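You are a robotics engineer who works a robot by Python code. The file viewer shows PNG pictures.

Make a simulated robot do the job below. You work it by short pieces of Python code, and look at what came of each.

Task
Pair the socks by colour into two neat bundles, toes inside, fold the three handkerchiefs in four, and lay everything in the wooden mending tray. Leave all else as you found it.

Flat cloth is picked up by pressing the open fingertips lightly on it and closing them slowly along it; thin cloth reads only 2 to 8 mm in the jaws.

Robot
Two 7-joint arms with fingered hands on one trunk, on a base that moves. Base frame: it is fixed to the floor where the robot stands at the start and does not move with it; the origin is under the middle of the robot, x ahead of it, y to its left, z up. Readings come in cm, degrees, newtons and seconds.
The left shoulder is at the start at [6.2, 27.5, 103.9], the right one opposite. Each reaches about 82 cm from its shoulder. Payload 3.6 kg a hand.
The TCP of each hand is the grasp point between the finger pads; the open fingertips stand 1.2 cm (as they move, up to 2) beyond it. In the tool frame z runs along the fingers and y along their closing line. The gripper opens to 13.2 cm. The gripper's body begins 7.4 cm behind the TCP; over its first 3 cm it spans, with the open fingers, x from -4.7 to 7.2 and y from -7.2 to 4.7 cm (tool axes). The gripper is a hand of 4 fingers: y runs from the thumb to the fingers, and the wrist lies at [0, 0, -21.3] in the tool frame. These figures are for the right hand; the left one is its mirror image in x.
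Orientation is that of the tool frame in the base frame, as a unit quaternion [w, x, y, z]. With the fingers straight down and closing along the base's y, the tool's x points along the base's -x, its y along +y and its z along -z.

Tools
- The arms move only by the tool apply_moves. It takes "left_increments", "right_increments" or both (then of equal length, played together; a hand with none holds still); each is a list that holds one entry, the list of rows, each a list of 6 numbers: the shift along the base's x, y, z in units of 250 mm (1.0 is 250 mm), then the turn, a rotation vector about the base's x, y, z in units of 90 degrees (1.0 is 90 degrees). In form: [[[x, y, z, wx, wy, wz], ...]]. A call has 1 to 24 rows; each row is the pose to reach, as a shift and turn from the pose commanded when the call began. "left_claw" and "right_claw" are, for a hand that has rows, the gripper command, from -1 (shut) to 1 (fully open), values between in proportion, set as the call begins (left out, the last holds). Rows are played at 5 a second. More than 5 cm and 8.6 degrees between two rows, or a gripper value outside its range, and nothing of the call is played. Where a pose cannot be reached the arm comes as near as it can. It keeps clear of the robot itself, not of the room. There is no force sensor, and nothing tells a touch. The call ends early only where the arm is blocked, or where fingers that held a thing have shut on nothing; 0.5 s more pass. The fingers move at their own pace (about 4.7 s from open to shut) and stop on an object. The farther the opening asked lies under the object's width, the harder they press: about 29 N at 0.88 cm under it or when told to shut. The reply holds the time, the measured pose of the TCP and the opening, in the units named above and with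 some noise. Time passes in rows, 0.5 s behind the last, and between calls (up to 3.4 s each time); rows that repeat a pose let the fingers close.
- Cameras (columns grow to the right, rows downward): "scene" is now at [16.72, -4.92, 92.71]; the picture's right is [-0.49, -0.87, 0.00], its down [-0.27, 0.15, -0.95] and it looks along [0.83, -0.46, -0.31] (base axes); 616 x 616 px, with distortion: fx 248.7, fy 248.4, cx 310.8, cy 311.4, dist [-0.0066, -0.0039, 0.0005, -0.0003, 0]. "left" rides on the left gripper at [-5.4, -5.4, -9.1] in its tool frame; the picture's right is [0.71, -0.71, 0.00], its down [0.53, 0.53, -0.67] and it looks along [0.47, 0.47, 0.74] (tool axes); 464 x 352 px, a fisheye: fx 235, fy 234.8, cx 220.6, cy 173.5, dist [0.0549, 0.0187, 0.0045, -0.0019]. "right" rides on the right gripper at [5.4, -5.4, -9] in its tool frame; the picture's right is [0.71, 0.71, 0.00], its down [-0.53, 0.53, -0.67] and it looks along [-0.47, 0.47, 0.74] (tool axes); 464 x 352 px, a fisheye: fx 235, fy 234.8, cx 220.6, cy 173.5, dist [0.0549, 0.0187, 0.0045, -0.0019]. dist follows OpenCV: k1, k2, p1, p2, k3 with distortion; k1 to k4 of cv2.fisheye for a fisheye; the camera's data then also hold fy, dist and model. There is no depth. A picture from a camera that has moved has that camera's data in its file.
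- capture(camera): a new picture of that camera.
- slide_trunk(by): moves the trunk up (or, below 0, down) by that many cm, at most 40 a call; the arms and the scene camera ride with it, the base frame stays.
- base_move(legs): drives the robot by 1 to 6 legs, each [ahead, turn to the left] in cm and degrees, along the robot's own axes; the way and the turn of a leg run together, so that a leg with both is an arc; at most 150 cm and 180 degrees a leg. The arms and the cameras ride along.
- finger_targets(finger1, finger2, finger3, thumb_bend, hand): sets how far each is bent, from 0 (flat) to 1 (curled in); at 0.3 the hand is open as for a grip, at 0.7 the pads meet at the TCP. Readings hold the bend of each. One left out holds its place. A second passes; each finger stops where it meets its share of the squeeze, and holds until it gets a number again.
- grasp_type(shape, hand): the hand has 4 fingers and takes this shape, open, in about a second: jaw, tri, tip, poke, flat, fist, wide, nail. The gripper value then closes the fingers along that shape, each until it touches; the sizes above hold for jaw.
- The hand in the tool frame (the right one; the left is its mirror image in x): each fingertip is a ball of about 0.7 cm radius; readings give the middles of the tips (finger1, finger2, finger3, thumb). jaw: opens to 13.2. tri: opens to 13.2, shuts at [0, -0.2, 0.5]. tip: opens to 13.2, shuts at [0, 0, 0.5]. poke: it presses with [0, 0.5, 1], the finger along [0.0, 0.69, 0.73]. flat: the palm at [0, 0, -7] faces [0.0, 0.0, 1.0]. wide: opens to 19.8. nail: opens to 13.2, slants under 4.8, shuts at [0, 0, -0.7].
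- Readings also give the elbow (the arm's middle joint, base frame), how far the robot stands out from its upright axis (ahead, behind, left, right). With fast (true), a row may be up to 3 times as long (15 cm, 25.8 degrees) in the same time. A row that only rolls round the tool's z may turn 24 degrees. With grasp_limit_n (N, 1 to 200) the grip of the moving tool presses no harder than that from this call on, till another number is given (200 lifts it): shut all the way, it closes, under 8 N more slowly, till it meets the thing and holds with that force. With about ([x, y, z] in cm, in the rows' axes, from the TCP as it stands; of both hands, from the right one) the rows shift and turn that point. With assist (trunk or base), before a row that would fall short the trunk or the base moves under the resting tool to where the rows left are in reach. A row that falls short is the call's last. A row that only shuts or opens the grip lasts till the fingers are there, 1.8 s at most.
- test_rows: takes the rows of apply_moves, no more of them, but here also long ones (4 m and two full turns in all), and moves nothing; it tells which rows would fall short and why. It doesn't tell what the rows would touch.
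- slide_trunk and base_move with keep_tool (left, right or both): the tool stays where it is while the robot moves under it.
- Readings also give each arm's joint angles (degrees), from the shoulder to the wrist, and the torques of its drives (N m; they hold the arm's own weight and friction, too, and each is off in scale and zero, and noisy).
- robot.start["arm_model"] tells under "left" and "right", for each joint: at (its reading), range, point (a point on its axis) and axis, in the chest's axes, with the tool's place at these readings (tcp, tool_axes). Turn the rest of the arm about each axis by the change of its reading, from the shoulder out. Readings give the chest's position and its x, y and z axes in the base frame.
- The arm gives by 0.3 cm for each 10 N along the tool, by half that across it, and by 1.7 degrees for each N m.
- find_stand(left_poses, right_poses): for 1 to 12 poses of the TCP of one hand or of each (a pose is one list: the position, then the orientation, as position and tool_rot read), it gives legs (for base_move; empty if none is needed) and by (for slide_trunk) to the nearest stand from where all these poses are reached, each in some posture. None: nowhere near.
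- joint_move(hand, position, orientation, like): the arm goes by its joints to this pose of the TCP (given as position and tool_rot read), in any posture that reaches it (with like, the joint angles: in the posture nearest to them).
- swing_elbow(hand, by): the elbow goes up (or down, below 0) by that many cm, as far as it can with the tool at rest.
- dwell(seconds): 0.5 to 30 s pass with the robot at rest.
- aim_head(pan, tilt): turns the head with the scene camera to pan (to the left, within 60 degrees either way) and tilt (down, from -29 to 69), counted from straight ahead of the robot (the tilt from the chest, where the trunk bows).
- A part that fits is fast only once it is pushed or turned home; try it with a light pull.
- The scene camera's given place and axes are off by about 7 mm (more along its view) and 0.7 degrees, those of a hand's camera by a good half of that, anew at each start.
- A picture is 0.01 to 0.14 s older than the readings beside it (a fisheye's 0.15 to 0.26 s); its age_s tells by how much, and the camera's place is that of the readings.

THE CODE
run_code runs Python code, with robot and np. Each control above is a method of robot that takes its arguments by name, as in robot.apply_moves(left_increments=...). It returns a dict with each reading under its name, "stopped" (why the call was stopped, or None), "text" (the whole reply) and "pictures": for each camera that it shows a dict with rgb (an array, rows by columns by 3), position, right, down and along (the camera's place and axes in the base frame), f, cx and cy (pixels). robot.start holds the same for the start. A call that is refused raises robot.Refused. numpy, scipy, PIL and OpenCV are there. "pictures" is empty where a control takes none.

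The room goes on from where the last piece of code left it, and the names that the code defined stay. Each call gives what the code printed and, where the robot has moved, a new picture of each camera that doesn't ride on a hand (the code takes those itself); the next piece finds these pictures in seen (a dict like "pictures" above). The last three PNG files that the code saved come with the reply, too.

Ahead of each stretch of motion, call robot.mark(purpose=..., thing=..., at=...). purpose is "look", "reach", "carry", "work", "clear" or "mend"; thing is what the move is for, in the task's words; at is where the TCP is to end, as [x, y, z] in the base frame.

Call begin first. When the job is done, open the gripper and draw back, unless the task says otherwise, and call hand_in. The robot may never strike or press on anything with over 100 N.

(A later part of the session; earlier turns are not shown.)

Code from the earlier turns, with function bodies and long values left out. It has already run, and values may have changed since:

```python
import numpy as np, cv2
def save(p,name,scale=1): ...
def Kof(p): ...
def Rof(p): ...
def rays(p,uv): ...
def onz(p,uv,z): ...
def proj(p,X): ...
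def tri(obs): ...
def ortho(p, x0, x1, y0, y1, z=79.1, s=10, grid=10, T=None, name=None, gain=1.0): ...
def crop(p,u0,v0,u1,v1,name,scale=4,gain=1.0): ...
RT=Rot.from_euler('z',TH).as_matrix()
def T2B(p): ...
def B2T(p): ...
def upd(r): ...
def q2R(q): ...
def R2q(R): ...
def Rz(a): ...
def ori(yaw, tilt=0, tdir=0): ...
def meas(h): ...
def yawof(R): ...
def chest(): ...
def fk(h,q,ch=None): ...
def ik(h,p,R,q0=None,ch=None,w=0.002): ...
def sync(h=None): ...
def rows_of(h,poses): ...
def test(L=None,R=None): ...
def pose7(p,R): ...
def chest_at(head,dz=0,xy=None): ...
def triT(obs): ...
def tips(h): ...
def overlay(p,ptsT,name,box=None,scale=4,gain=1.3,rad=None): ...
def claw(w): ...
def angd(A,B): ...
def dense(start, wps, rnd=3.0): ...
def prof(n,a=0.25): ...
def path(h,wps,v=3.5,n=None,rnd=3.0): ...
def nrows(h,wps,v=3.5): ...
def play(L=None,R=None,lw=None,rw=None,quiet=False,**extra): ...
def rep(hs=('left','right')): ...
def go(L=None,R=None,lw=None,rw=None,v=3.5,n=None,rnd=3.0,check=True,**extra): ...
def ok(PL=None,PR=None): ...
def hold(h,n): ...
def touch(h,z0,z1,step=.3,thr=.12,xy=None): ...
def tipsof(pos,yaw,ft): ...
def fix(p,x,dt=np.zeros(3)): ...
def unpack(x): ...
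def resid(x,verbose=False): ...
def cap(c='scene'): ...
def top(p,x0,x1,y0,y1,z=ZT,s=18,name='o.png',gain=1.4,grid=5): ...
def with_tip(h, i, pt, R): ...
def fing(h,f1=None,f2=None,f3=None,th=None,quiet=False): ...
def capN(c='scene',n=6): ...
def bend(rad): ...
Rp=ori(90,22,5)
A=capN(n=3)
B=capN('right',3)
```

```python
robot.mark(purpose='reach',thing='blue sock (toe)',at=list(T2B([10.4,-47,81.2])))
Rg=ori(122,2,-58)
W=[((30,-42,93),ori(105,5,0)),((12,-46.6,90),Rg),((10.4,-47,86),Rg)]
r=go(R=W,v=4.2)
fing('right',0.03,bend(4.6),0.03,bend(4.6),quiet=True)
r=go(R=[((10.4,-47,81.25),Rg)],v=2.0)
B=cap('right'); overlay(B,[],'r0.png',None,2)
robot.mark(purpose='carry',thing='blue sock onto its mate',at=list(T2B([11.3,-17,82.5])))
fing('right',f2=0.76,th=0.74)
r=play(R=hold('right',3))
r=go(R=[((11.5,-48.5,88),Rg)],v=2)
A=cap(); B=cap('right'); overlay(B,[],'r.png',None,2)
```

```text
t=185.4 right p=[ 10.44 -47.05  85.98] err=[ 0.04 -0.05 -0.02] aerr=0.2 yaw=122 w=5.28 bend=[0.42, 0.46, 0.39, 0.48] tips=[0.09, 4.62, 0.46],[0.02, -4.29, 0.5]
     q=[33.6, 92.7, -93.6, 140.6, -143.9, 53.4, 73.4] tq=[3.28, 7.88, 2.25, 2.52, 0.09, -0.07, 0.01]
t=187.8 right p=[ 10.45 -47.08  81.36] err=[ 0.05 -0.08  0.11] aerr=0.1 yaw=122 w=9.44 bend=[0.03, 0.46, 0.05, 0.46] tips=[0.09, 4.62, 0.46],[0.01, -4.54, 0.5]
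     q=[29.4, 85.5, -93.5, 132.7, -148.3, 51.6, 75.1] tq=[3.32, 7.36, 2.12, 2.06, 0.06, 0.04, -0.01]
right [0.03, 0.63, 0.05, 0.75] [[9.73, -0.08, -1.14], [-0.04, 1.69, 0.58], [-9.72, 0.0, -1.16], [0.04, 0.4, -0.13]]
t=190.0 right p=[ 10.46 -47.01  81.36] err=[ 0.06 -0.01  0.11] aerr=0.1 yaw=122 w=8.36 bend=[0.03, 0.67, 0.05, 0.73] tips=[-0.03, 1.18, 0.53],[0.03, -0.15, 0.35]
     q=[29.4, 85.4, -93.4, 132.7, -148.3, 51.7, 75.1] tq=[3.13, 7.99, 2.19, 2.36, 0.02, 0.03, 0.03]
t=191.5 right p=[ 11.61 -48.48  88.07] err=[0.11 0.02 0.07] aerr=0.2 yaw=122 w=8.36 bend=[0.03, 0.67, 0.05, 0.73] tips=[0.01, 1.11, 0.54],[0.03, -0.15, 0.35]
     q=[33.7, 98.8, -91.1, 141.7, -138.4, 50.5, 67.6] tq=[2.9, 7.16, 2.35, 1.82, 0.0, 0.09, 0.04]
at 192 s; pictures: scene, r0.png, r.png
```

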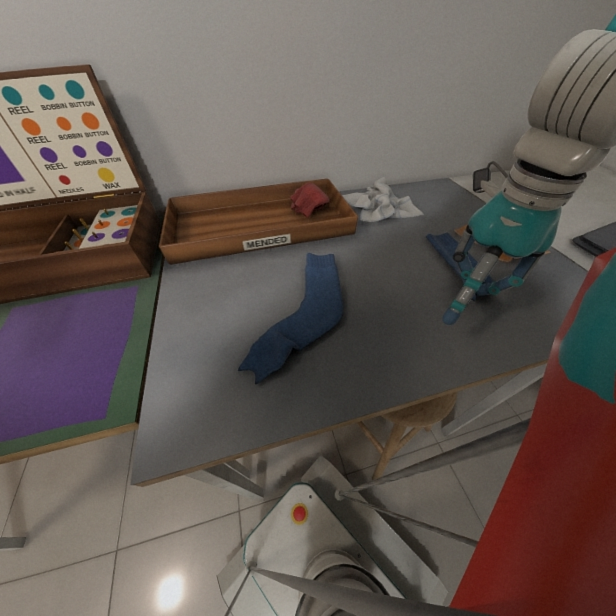

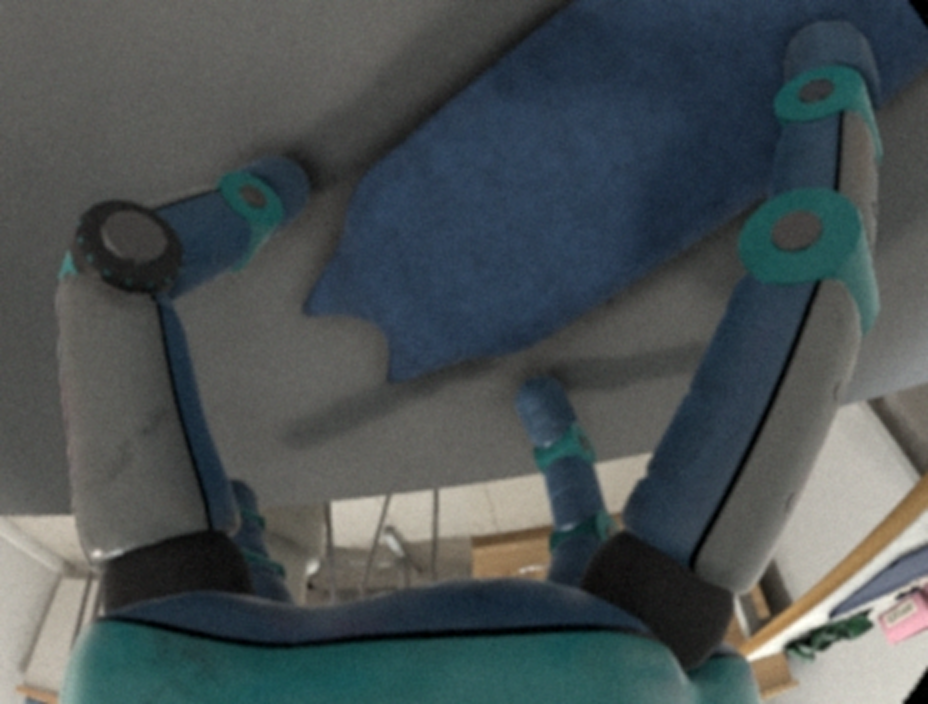

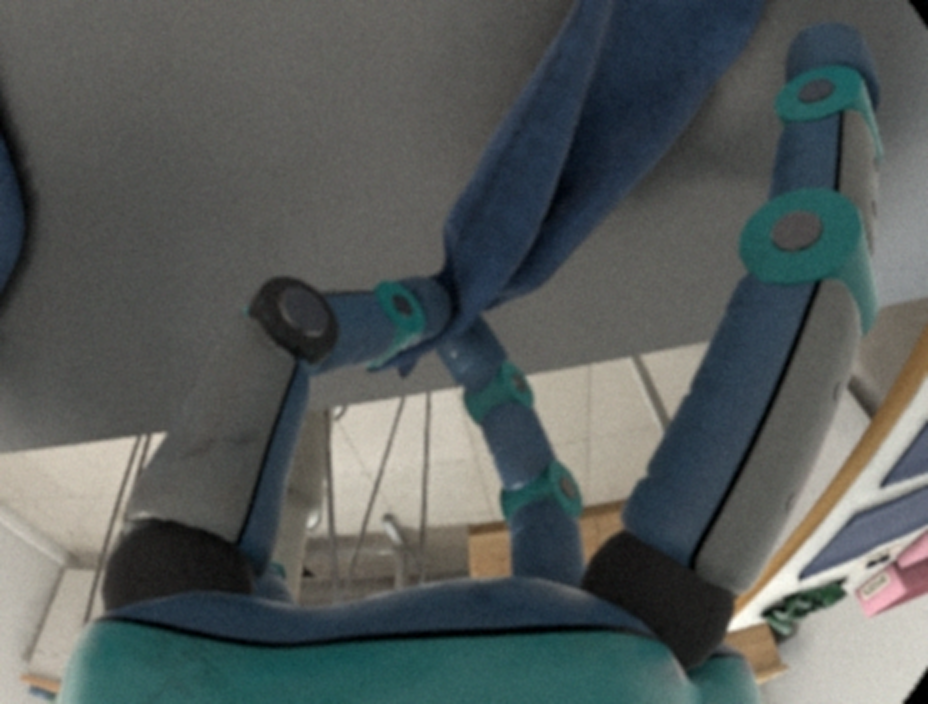

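```python
r=go(R=[((17,-48,99),Rg),((23,-43,112),ori(128)),((26,-31,113),ori(135))],v=3.2)
A=capN(n=2); B=cap('right'); C=capN('left',3); save(A,'s.png',2); overlay(B,[],'r.png',None,2); crop(C,215,130,380,300,'c.png',6,1.3)
```

```text
t=195.7 right p=[ 26.07 -31.   113.06] err=[ 0.07 -0.    0.06] aerr=0.1 yaw=135 w=8.4 bend=[0.03, 0.67, 0.05, 0.72] tips=[0.01, 1.11, 0.54],[-0.04, -0.28, 0.25]
     q=[56.8, 77.1, -38.4, 120.5, -83.0, 102.7, 40.6] tq=[7.47, 5.96, 5.27, 0.0, 0.04, -0.14, 0.04]
at 198 s; pictures: scene, s.png, r.png, c.png
```

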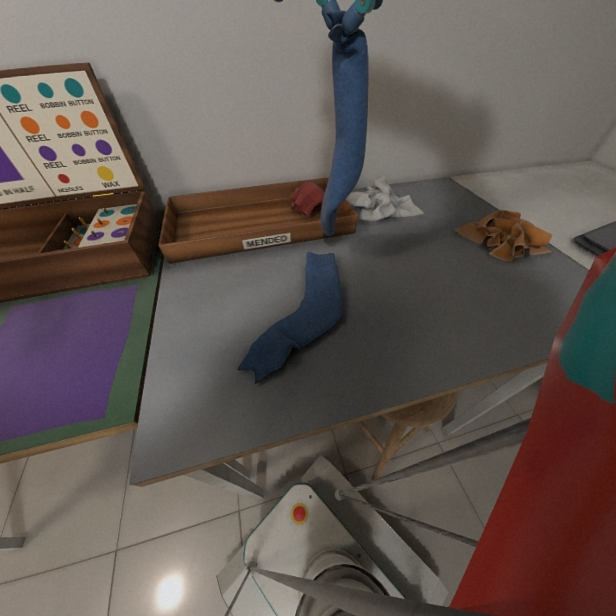

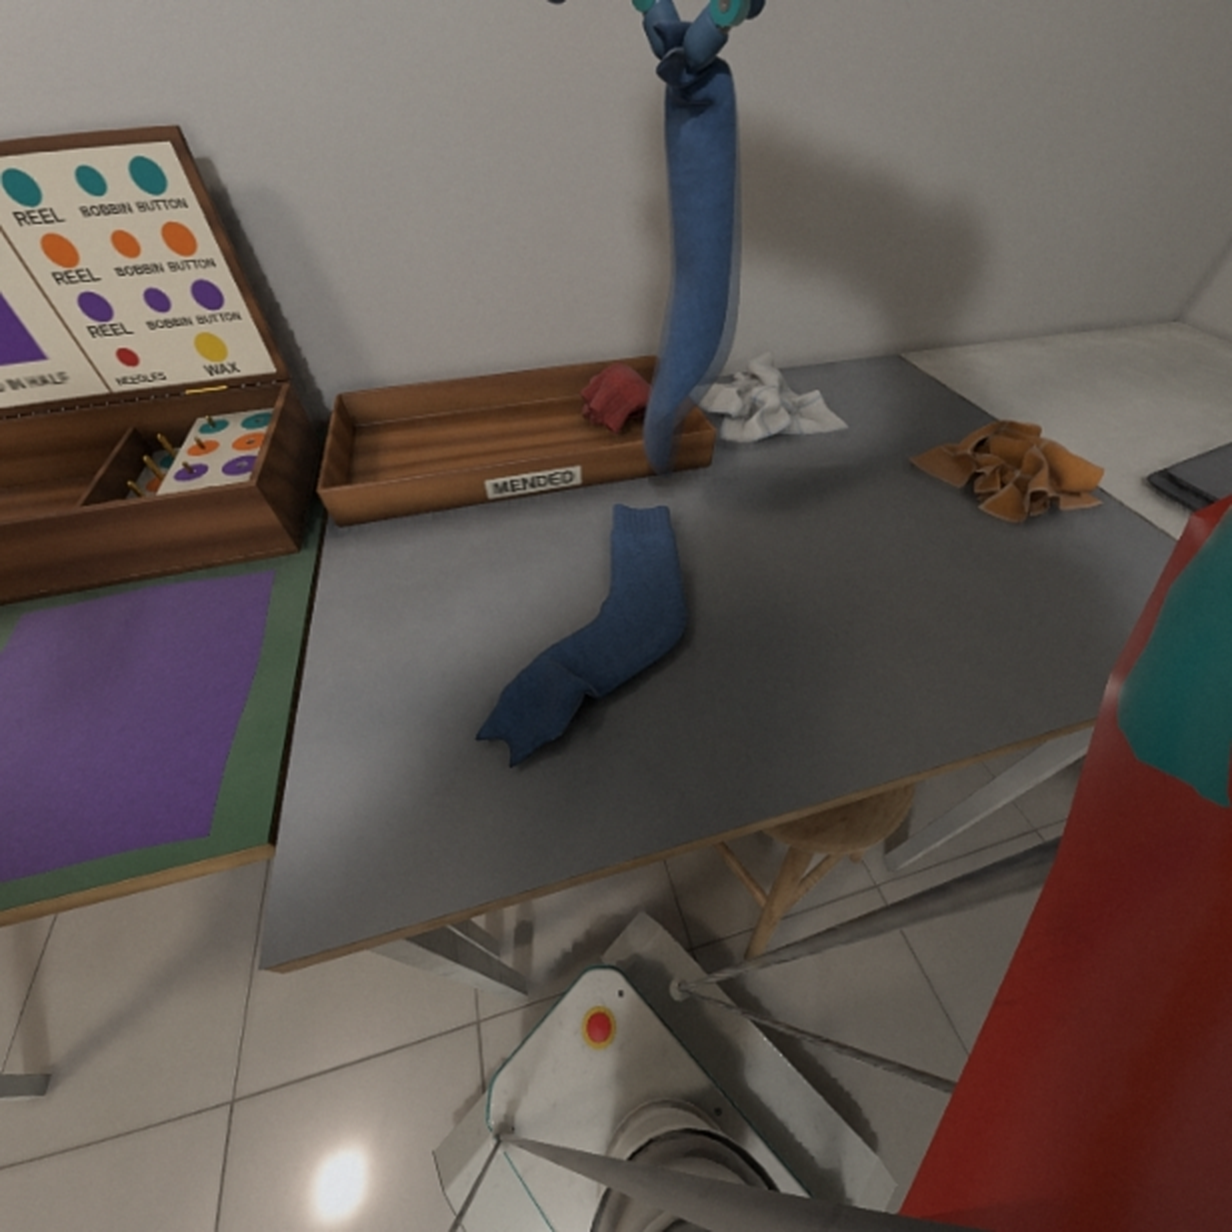

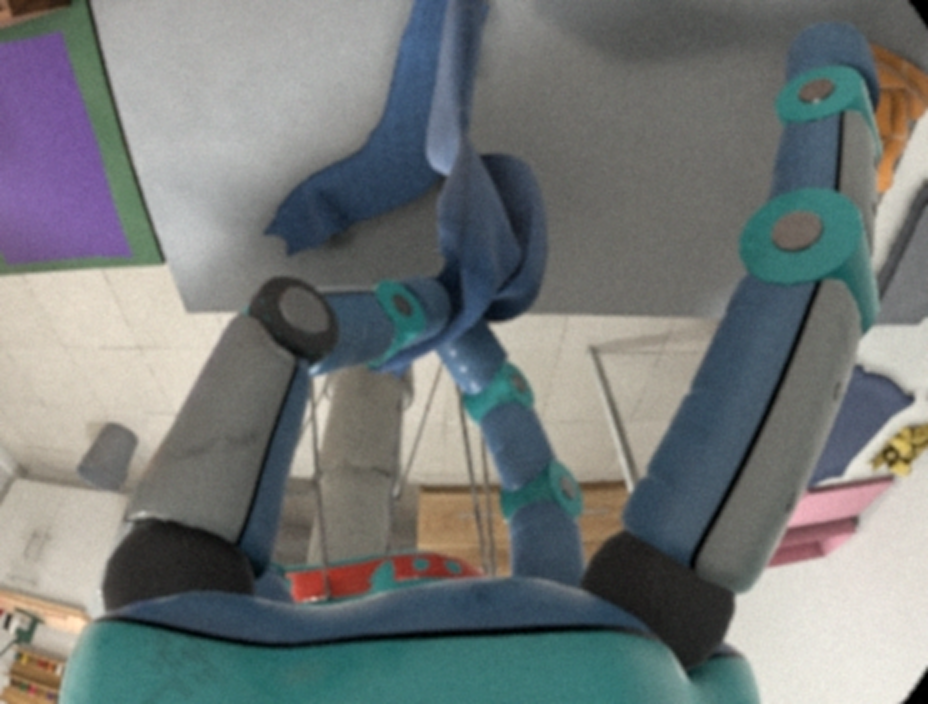

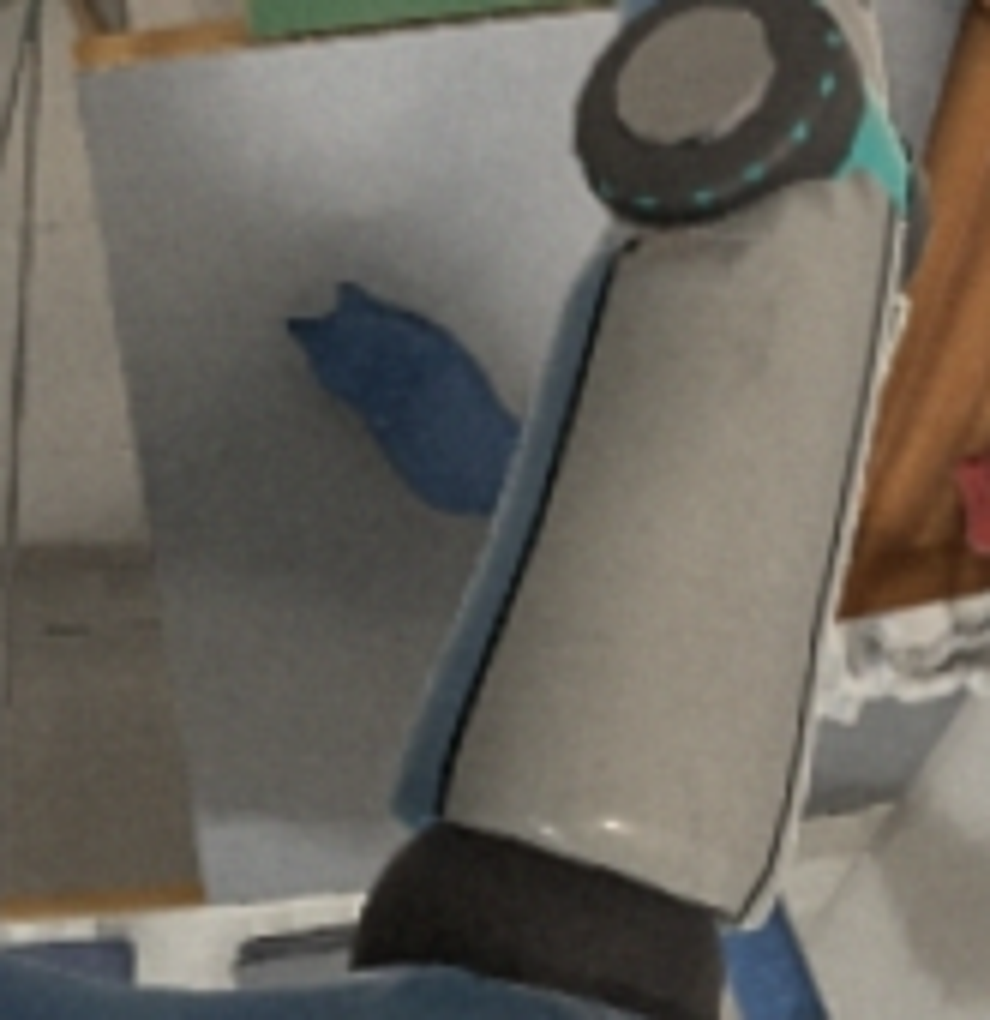

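```python
for z in (83,85,87): print(B2T(onz(A,[(330,237)],z)))
r=go(R=[((26,-33.5,112),ori(176))],v=2.6)
A=cap(); B=cap('right'); A2=cap(); crop(A,260,0,420,300,'c.png',4,1.4); crop(A2,260,0,420,300,'c2.png',4,1.4); overlay(B,[],'r.png',None,2)
```

```text
[[ 34.72 -35.02  83.  ]]
[[ 31.88 -33.92  85.  ]]
[[ 29.03 -32.83  87.  ]]
t=202.1 right p=[ 26.03 -33.51 112.03] err=[ 0.03 -0.01  0.03] aerr=0.3 yaw=176 w=8.4 bend=[0.02, 0.68, 0.05, 0.72] tips=[0.01, 1.11, 0.54],[-0.04, -0.28, 0.25]
     q=[50.9, 81.5, -35.1, 122.4, -82.9, 100.4, -3.7] tq=[6.78, 6.85, 5.18, -0.17, 0.08, -0.14, -0.03]
at 203 s; pictures: scene, c.png, c2.png, r.png
```

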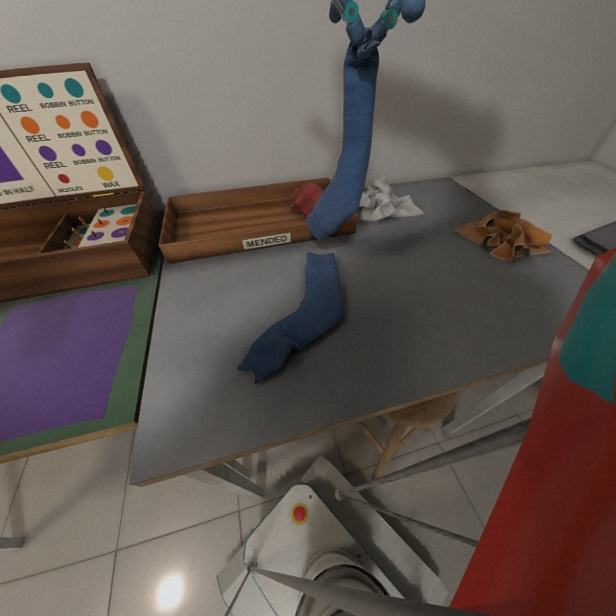

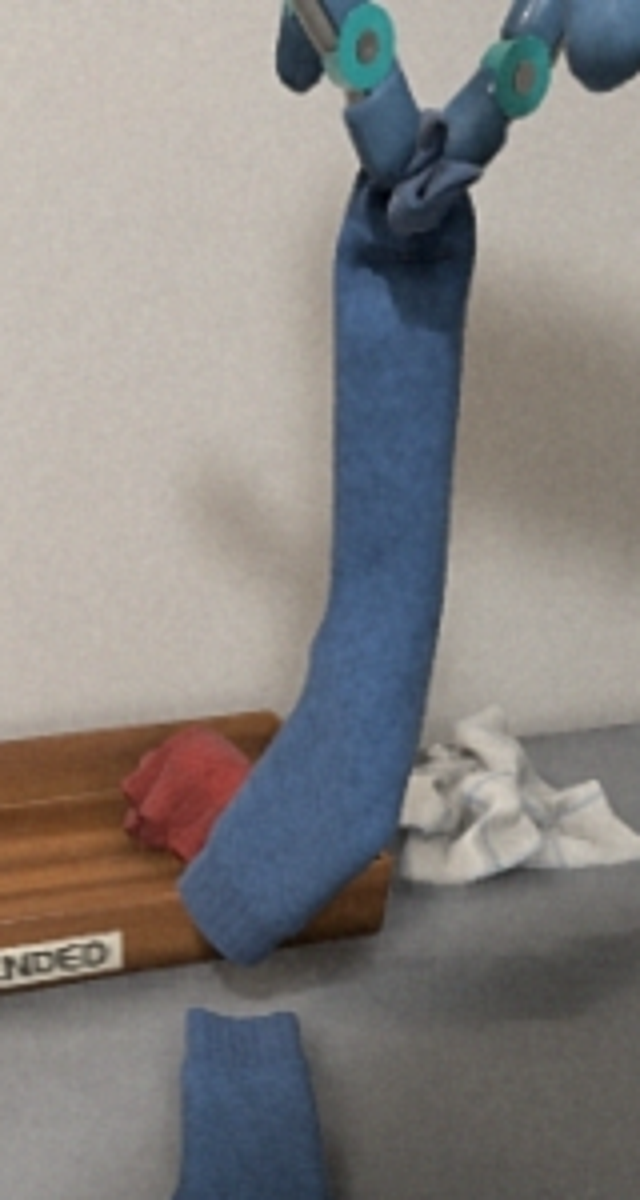

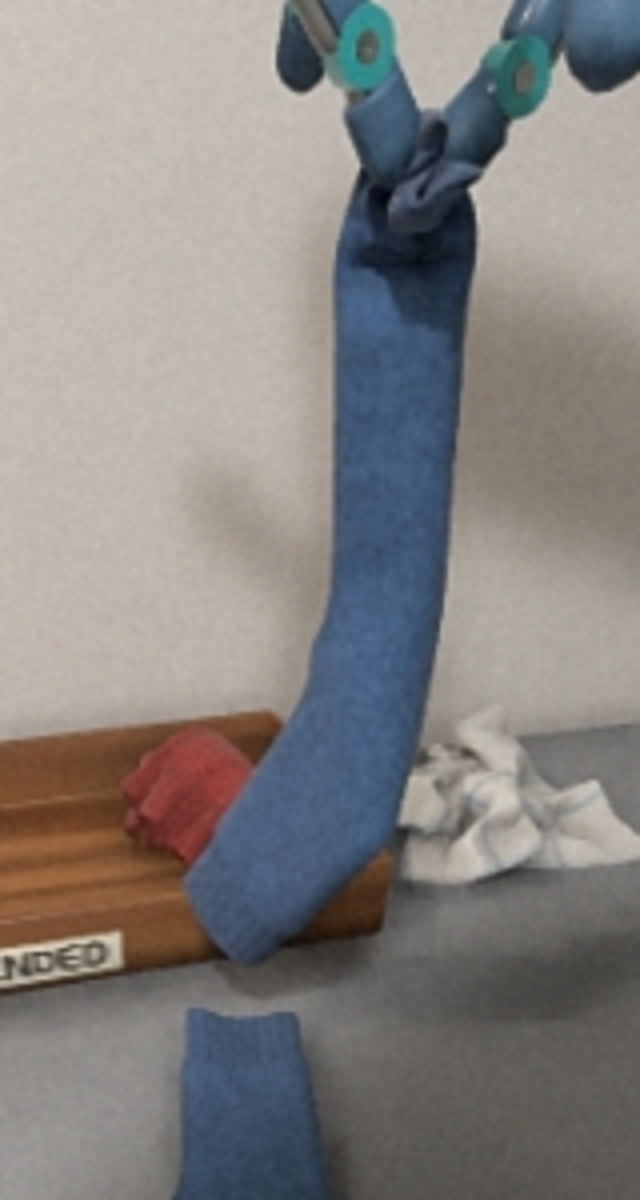

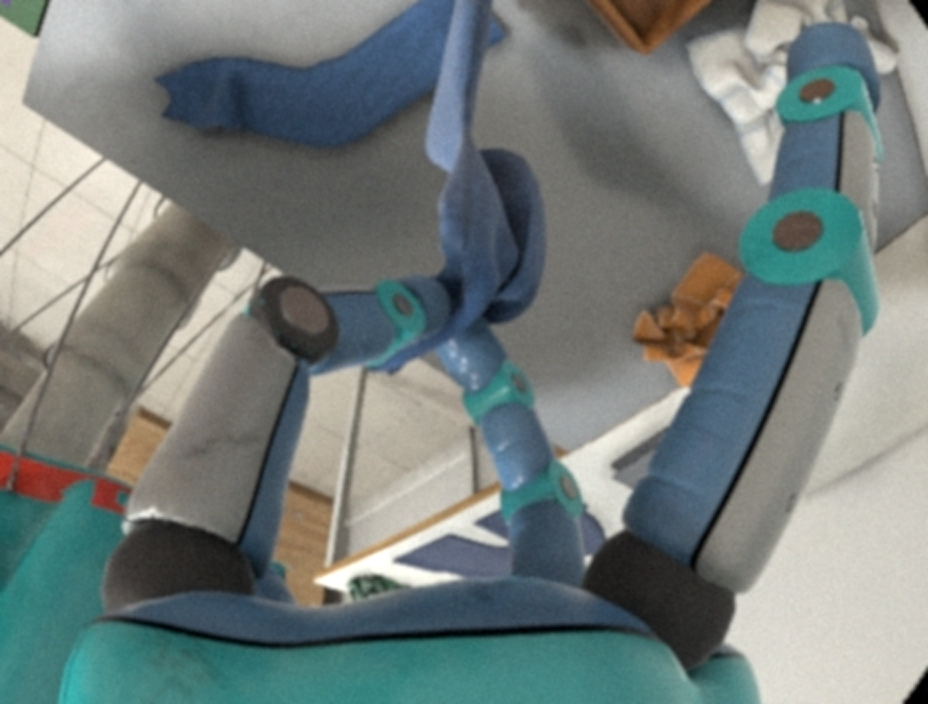

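```python
o1=B2T(A['position']); d1=rays(A,[(329.5,237)])[0]@RT; d2=rays(A,[(321.5,240.5)])[0]@RT
pa,Ra=np.array((26.07,-31,113.06)),ori(135); pb,Rb=meas('right')
Mx=np.zeros((3,3)); bb=np.zeros(3)
for p_,R_,d in((pa,Ra,d1),(pb,Rb,d2)):
    o=R_.T@(o1-p_); dd=R_.T@d; M=np.eye(3)-np.outer(dd,dd); Mx+=M; bb+=M@o
xt=np.linalg.solve(Mx,bb); print(xt,Rb@xt+pb)
for z in (82,83,84,85,86): print(B2T(onz(A,[(321.5,240.5),(305,222)],z)))
```

```text
[ 5.49 -1.8  27.41] [ 31.52 -32.12  84.6 ]
[[ 35.42 -33.43  82.  ]
 [ 43.47 -32.    82.  ]]
[[ 34.02 -32.95  83.  ]
 [ 41.8  -31.57  83.  ]]
[[ 32.62 -32.47  84.  ]
 [ 40.14 -31.14  84.  ]]
[[ 31.22 -31.99  85.  ]
 [ 38.47 -30.71  85.  ]]
[[ 29.82 -31.51  86.  ]
 [ 36.81 -30.28  86.  ]]
at 203 s; pictures: none, as the robot has not moved
```

```python
r=go(R=[((26.7,-35.9,110),ori(176)),((26.2,-35.7,108),ori(176)),((22,-33.4,105),ori(172)),((17.7,-30.2,100.3),ori(161)),((14.5,-26.8,95.3),ori(146))],v=1.9,rnd=1.5)
A=cap(); B=cap('right'); crop(A,190,160,400,400,'c.png',4,1.4); overlay(B,[],'r.png',None,2)
top(B,0,42,-45,-8,z=81,s=19);
```

```text
t=207.0 right p=[ 14.54 -26.82  95.28] err=[ 0.04 -0.02 -0.02] aerr=0.1 yaw=146 w=8.4 bend=[0.02, 0.68, 0.05, 0.72] tips=[0.01, 1.11, 0.54],[-0.04, -0.28, 0.25]
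     q=[38.1, 58.2, -52.4, 135.2, -114.7, 96.6, 49.9] tq=[6.58, 4.71, 4.32, 1.76, -0.05, 0.06, 0.07]
at 207 s; pictures: scene, c.png, r.png, o.png
```

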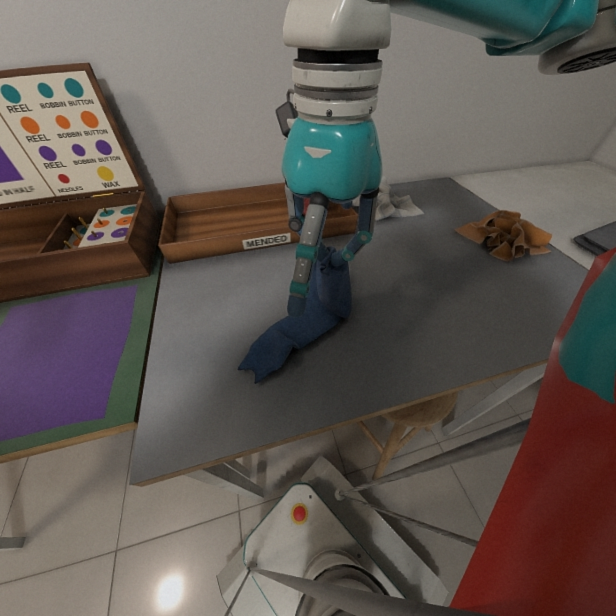

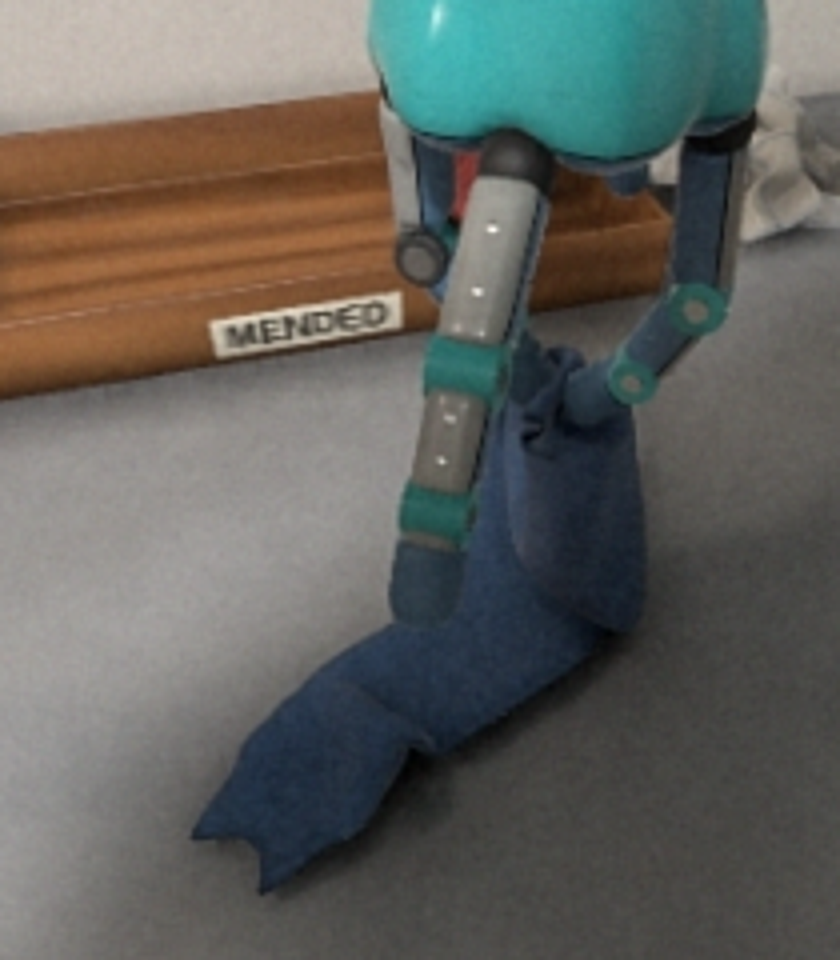

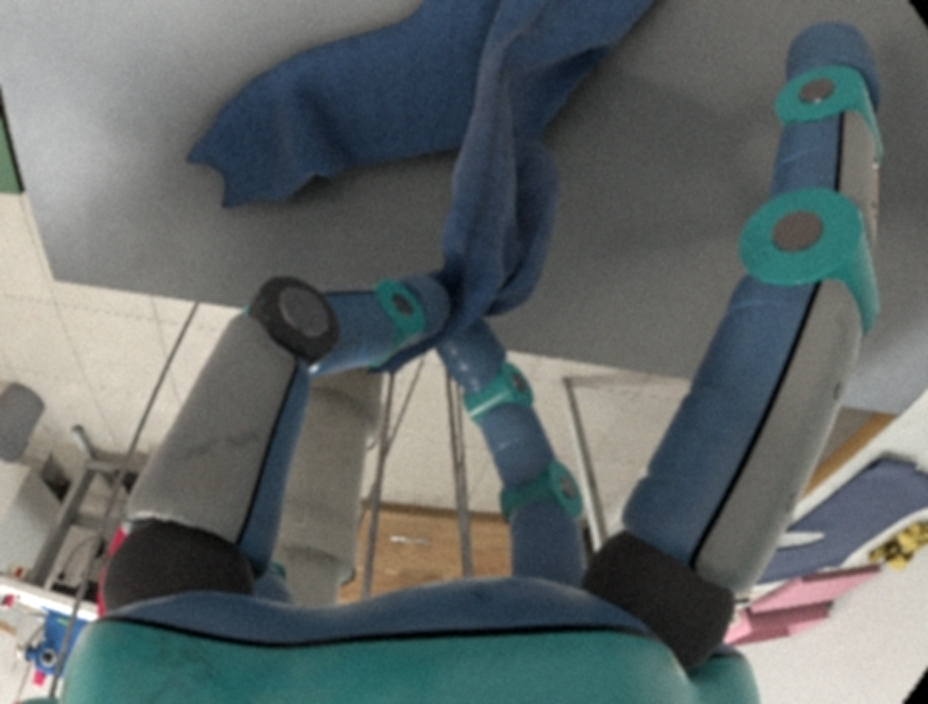

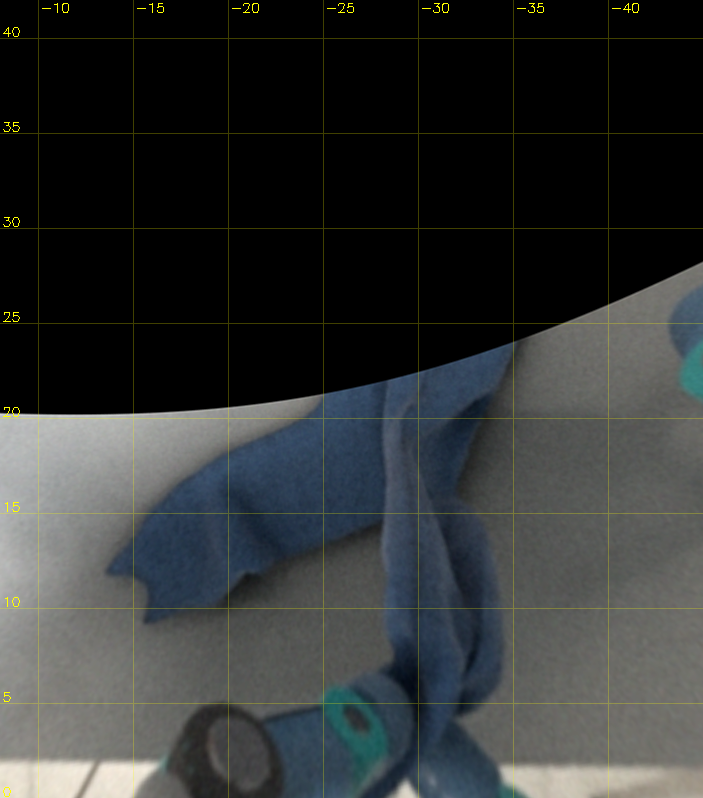

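```python
r=go(R=[((12.8,-21.8,89.5),ori(135)),((11.6,-17.8,85),ori(124)),((11.2,-16.8,83.2),ori(122))],v=1.9,rnd=1.5)
A=cap(); B=cap('right'); crop(A,190,200,400,410,'c.png',5,1.5); overlay(B,[],'r.png',None,2)
top(A,0,42,-45,-8,z=81,s=19,gain=1.6);
```

```text
t=209.7 right p=[ 11.24 -16.77  83.18] err=[ 0.04  0.03 -0.02] aerr=0.3 yaw=122 w=8.4 bend=[0.02, 0.68, 0.05, 0.72] tips=[0.01, 1.11, 0.54],[-0.04, -0.28, 0.25]
     q=[34.4, 32.7, -63.0, 111.2, -135.1, 93.4, 71.3] tq=[7.41, 2.85, 4.34, 2.78, 0.11, -0.05, -0.04]
at 210 s; pictures: scene, c.png, r.png, o.png
```

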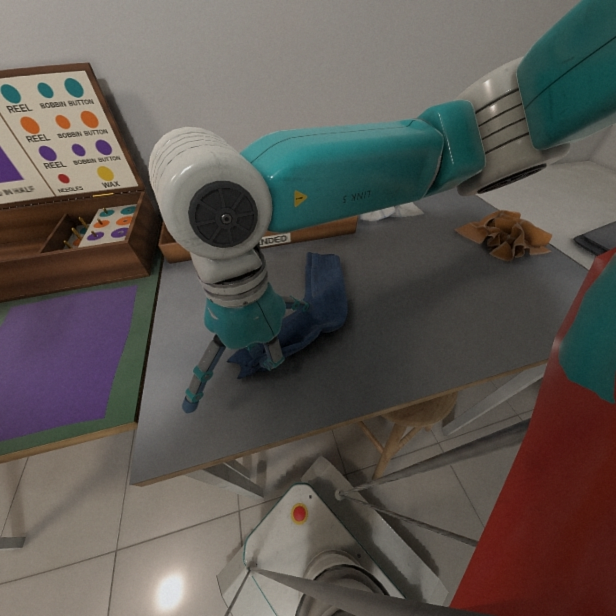

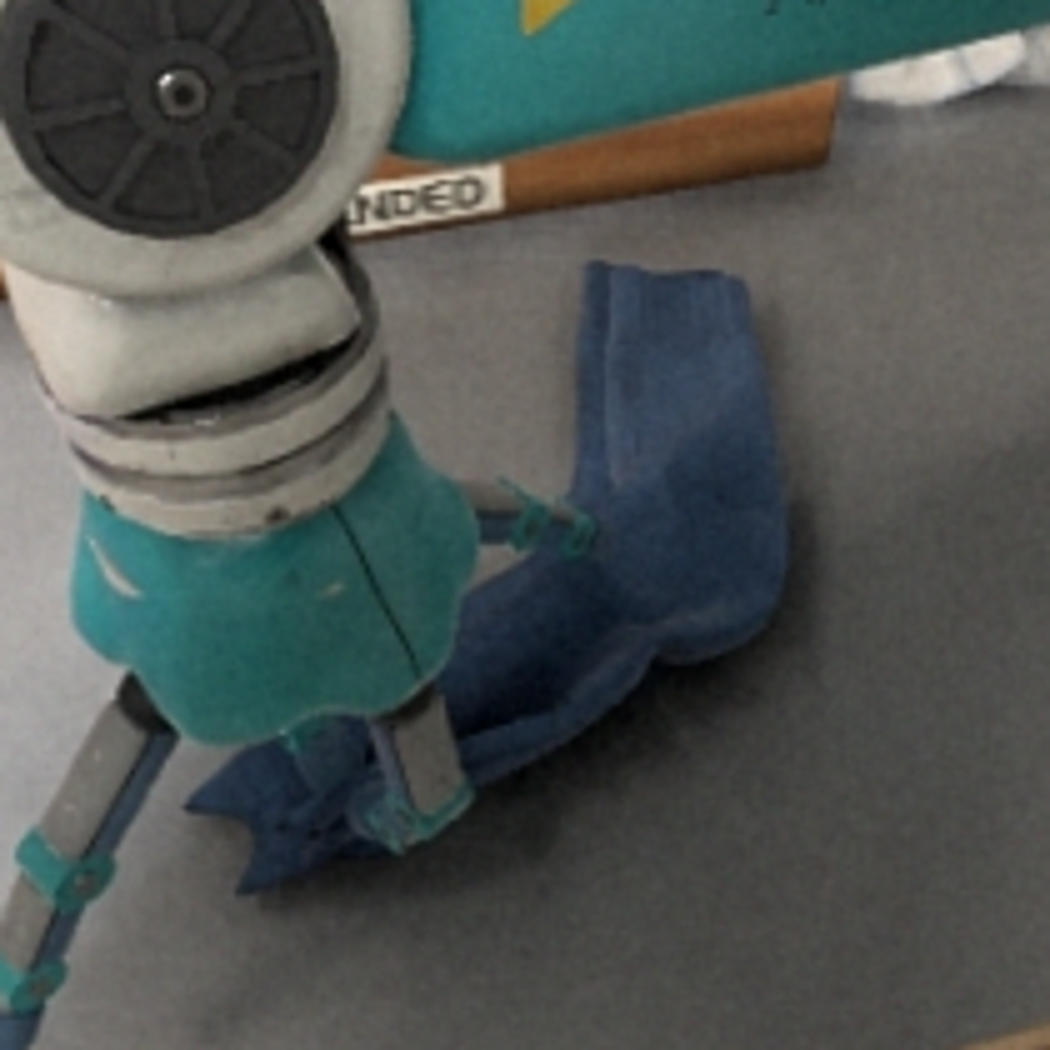

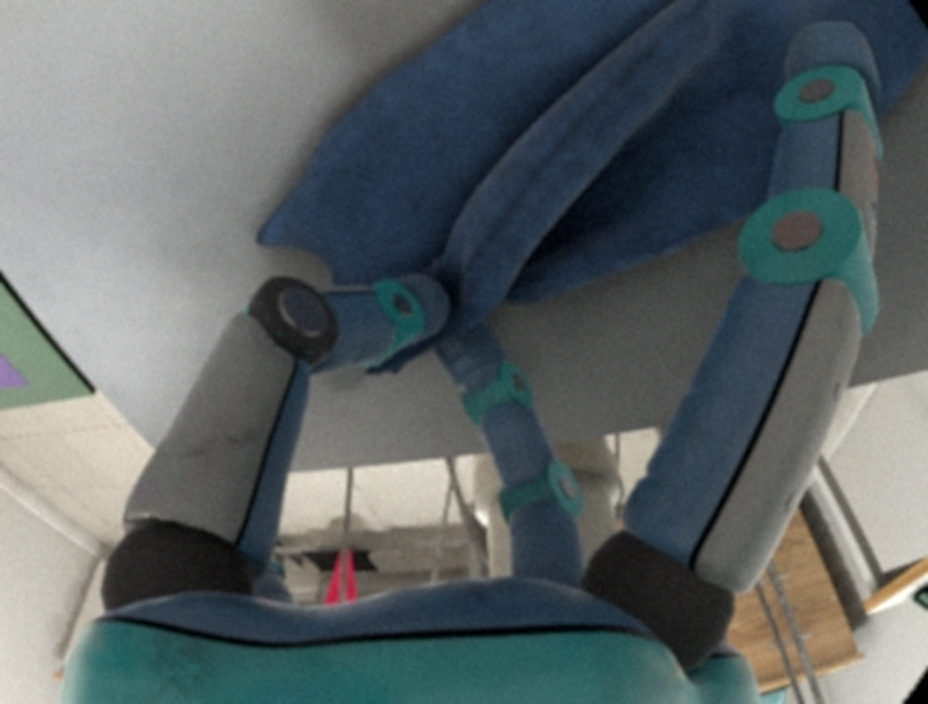

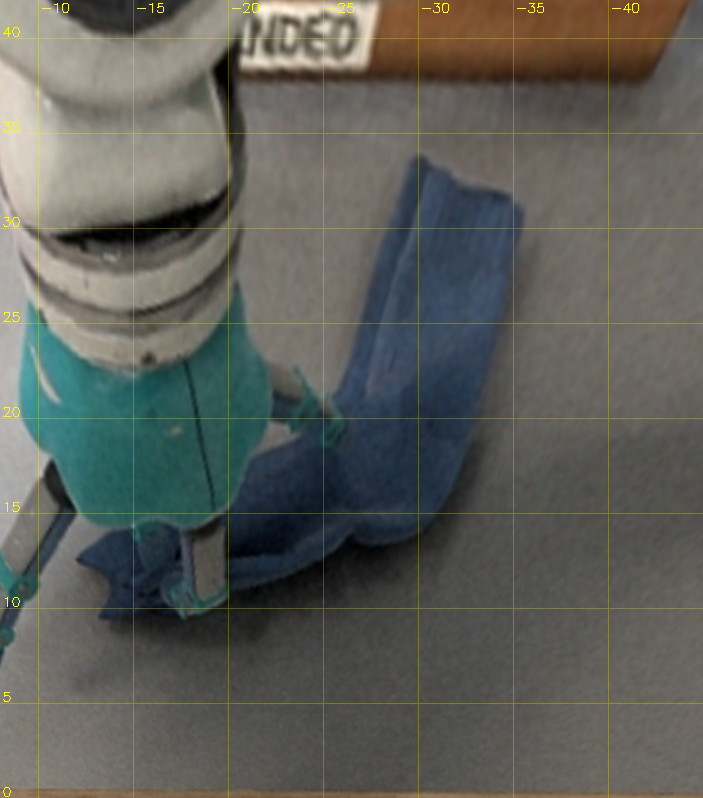

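```python
Rg=ori(114,3,-66)
r=go(R=[((12.7,-15.4,82.8),Rg)],v=1.2)
robot.mark(purpose='work',thing='blue socks (fold the toes in)',at=list(T2B([19.5,-27,86])))
fing('right',f2=bend(5.0),th=bend(5.0))
r=go(R=[((12.3,-15.4,81.3),Rg)],v=0.8)
A=cap(); B=cap('right'); crop(A,190,200,400,410,'c.png',5,1.5); overlay(B,[],'r.png',None,2,gain=1.6)
```

```text
t=211.2 right p=[ 12.81 -15.46  82.81] err=[ 0.11 -0.06  0.01] aerr=0.3 yaw=114 w=8.4 bend=[0.02, 0.68, 0.05, 0.72] tips=[0.01, 1.11, 0.54],[-0.04, -0.28, 0.25]
     q=[36.0, 29.1, -61.9, 105.3, -135.7, 96.0, 76.8] tq=[8.32, 1.45, 4.05, 2.73, 0.02, -0.06, -0.04]
right [0.02, 0.47, 0.05, 0.44] [[9.73, -0.08, -1.14], [0.0, 4.38, 0.59], [-9.72, 0.0, -1.16], [0.01, -5.06, 0.47]]
t=213.2 right p=[ 12.33 -15.44  81.31] err=[ 0.03 -0.04  0.01] aerr=0.3 yaw=114 w=9.64 bend=[0.02, 0.43, 0.05, 0.44] tips=[0.04, 5.02, 0.5],[0.01, -5.06, 0.47]
     q=[35.1, 28.4, -63.1, 103.6, -137.2, 94.1, 76.5] tq=[7.52, 1.72, 3.74, 3.12, 0.01, 0.01, 0.05]
at 213 s; pictures: scene, c.png, r.png
```

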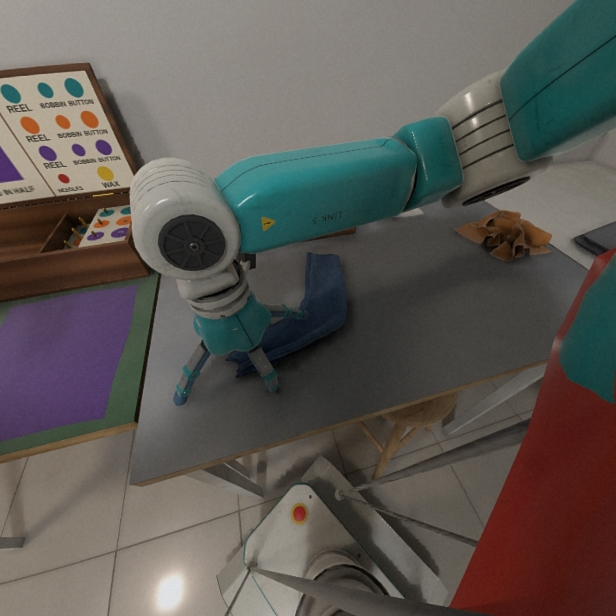

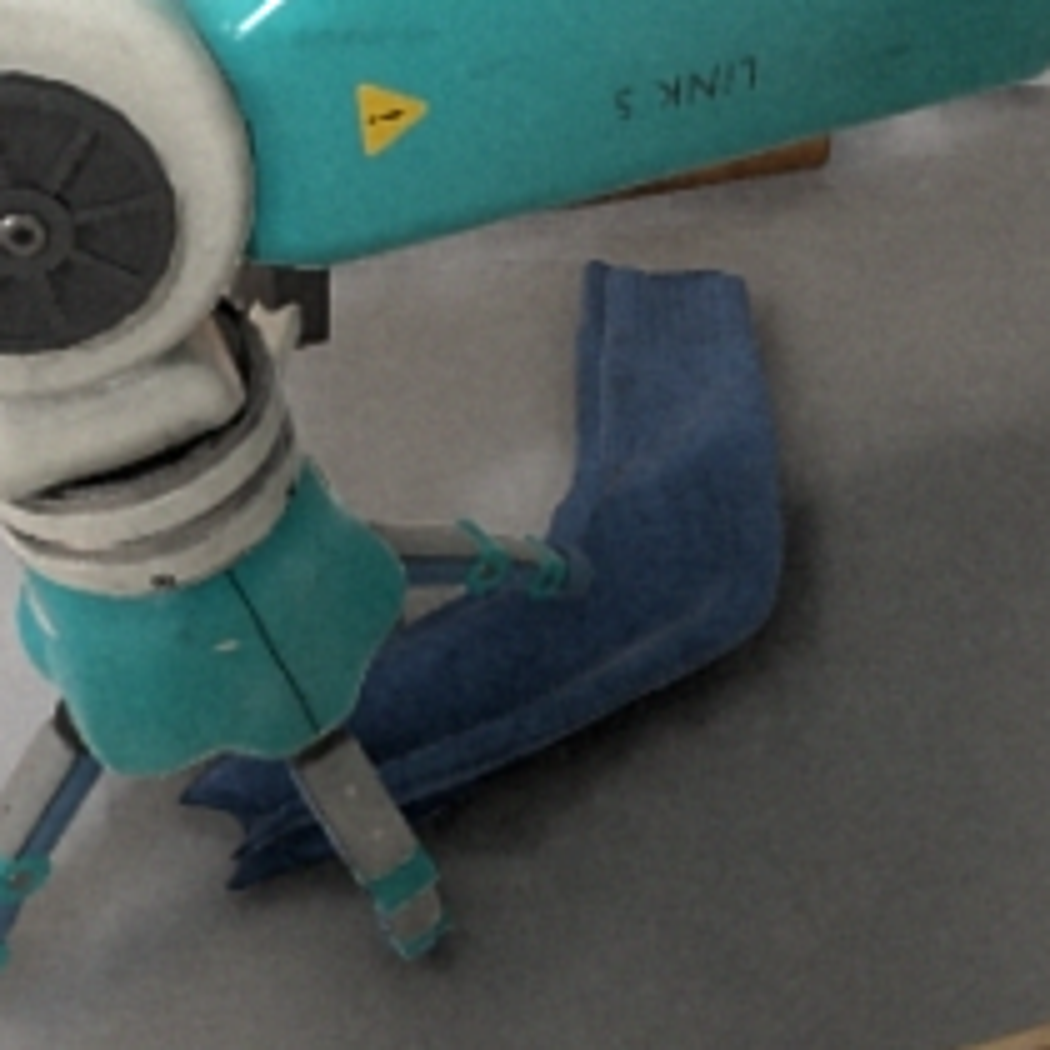

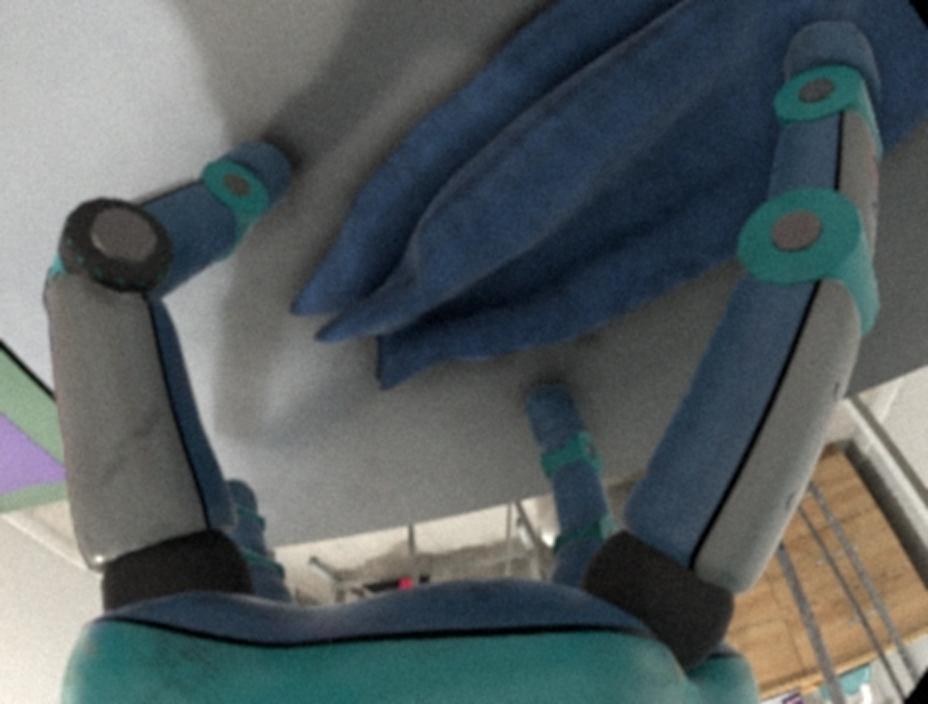

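```python
fing('right',f2=0.76,th=0.72)
r=play(R=hold('right',3))
r=go(R=[((13.6,-18.2,87),ori(118,8,118))],v=2)
B=cap('right'); overlay(B,[],'r0.png',None,2,gain=1.6)
fing('right',f1=0.55,f3=0.28)
A=cap(); B=cap('right'); crop(A,190,200,400,410,'c.png',5,1.5); overlay(B,[],'r.png',None,2,gain=1.6)
```

```text
right [0.02, 0.66, 0.05, 0.68] [[9.73, -0.08, -1.14], [0.02, 1.44, 0.49], [-9.72, 0.0, -1.16], [0.08, -2.13, 1.14]]
t=215.4 right p=[ 12.63 -15.21  81.87] err=[0.33 0.19 0.57] aerr=0.9 yaw=114 w=8.76 bend=[0.02, 0.76, 0.05, 0.68] tips=[0.0, -0.15, -0.08],[-0.01, -2.06, 1.13]
     q=[35.4, 28.6, -62.8, 104.4, -137.7, 94.4, 76.9] tq=[3.62, 1.62, 0.86, 1.51, 0.86, 0.27, -0.04]
t=217.1 right p=[ 13.63 -18.23  87.05] err=[ 0.03 -0.03  0.05] aerr=0.4 yaw=118 w=8.64 bend=[0.02, 0.75, 0.05, 0.7] tips=[0.02, 0.03, -0.13],[-0.03, -1.56, 1.13]
     q=[32.1, 40.9, -54.3, 117.5, -127.4, 89.2, 69.6] tq=[7.62, 3.15, 4.09, 2.65, 0.04, -0.07, 0.09]
right [0.44, 0.75, 0.28, 0.7] [[4.68, -0.01, 0.96], [0.02, 0.03, -0.13], [-7.48, 0.03, 0.42], [-0.03, -1.56, 1.13]]
at 219 s; pictures: scene, r0.png, c.png, r.png
```

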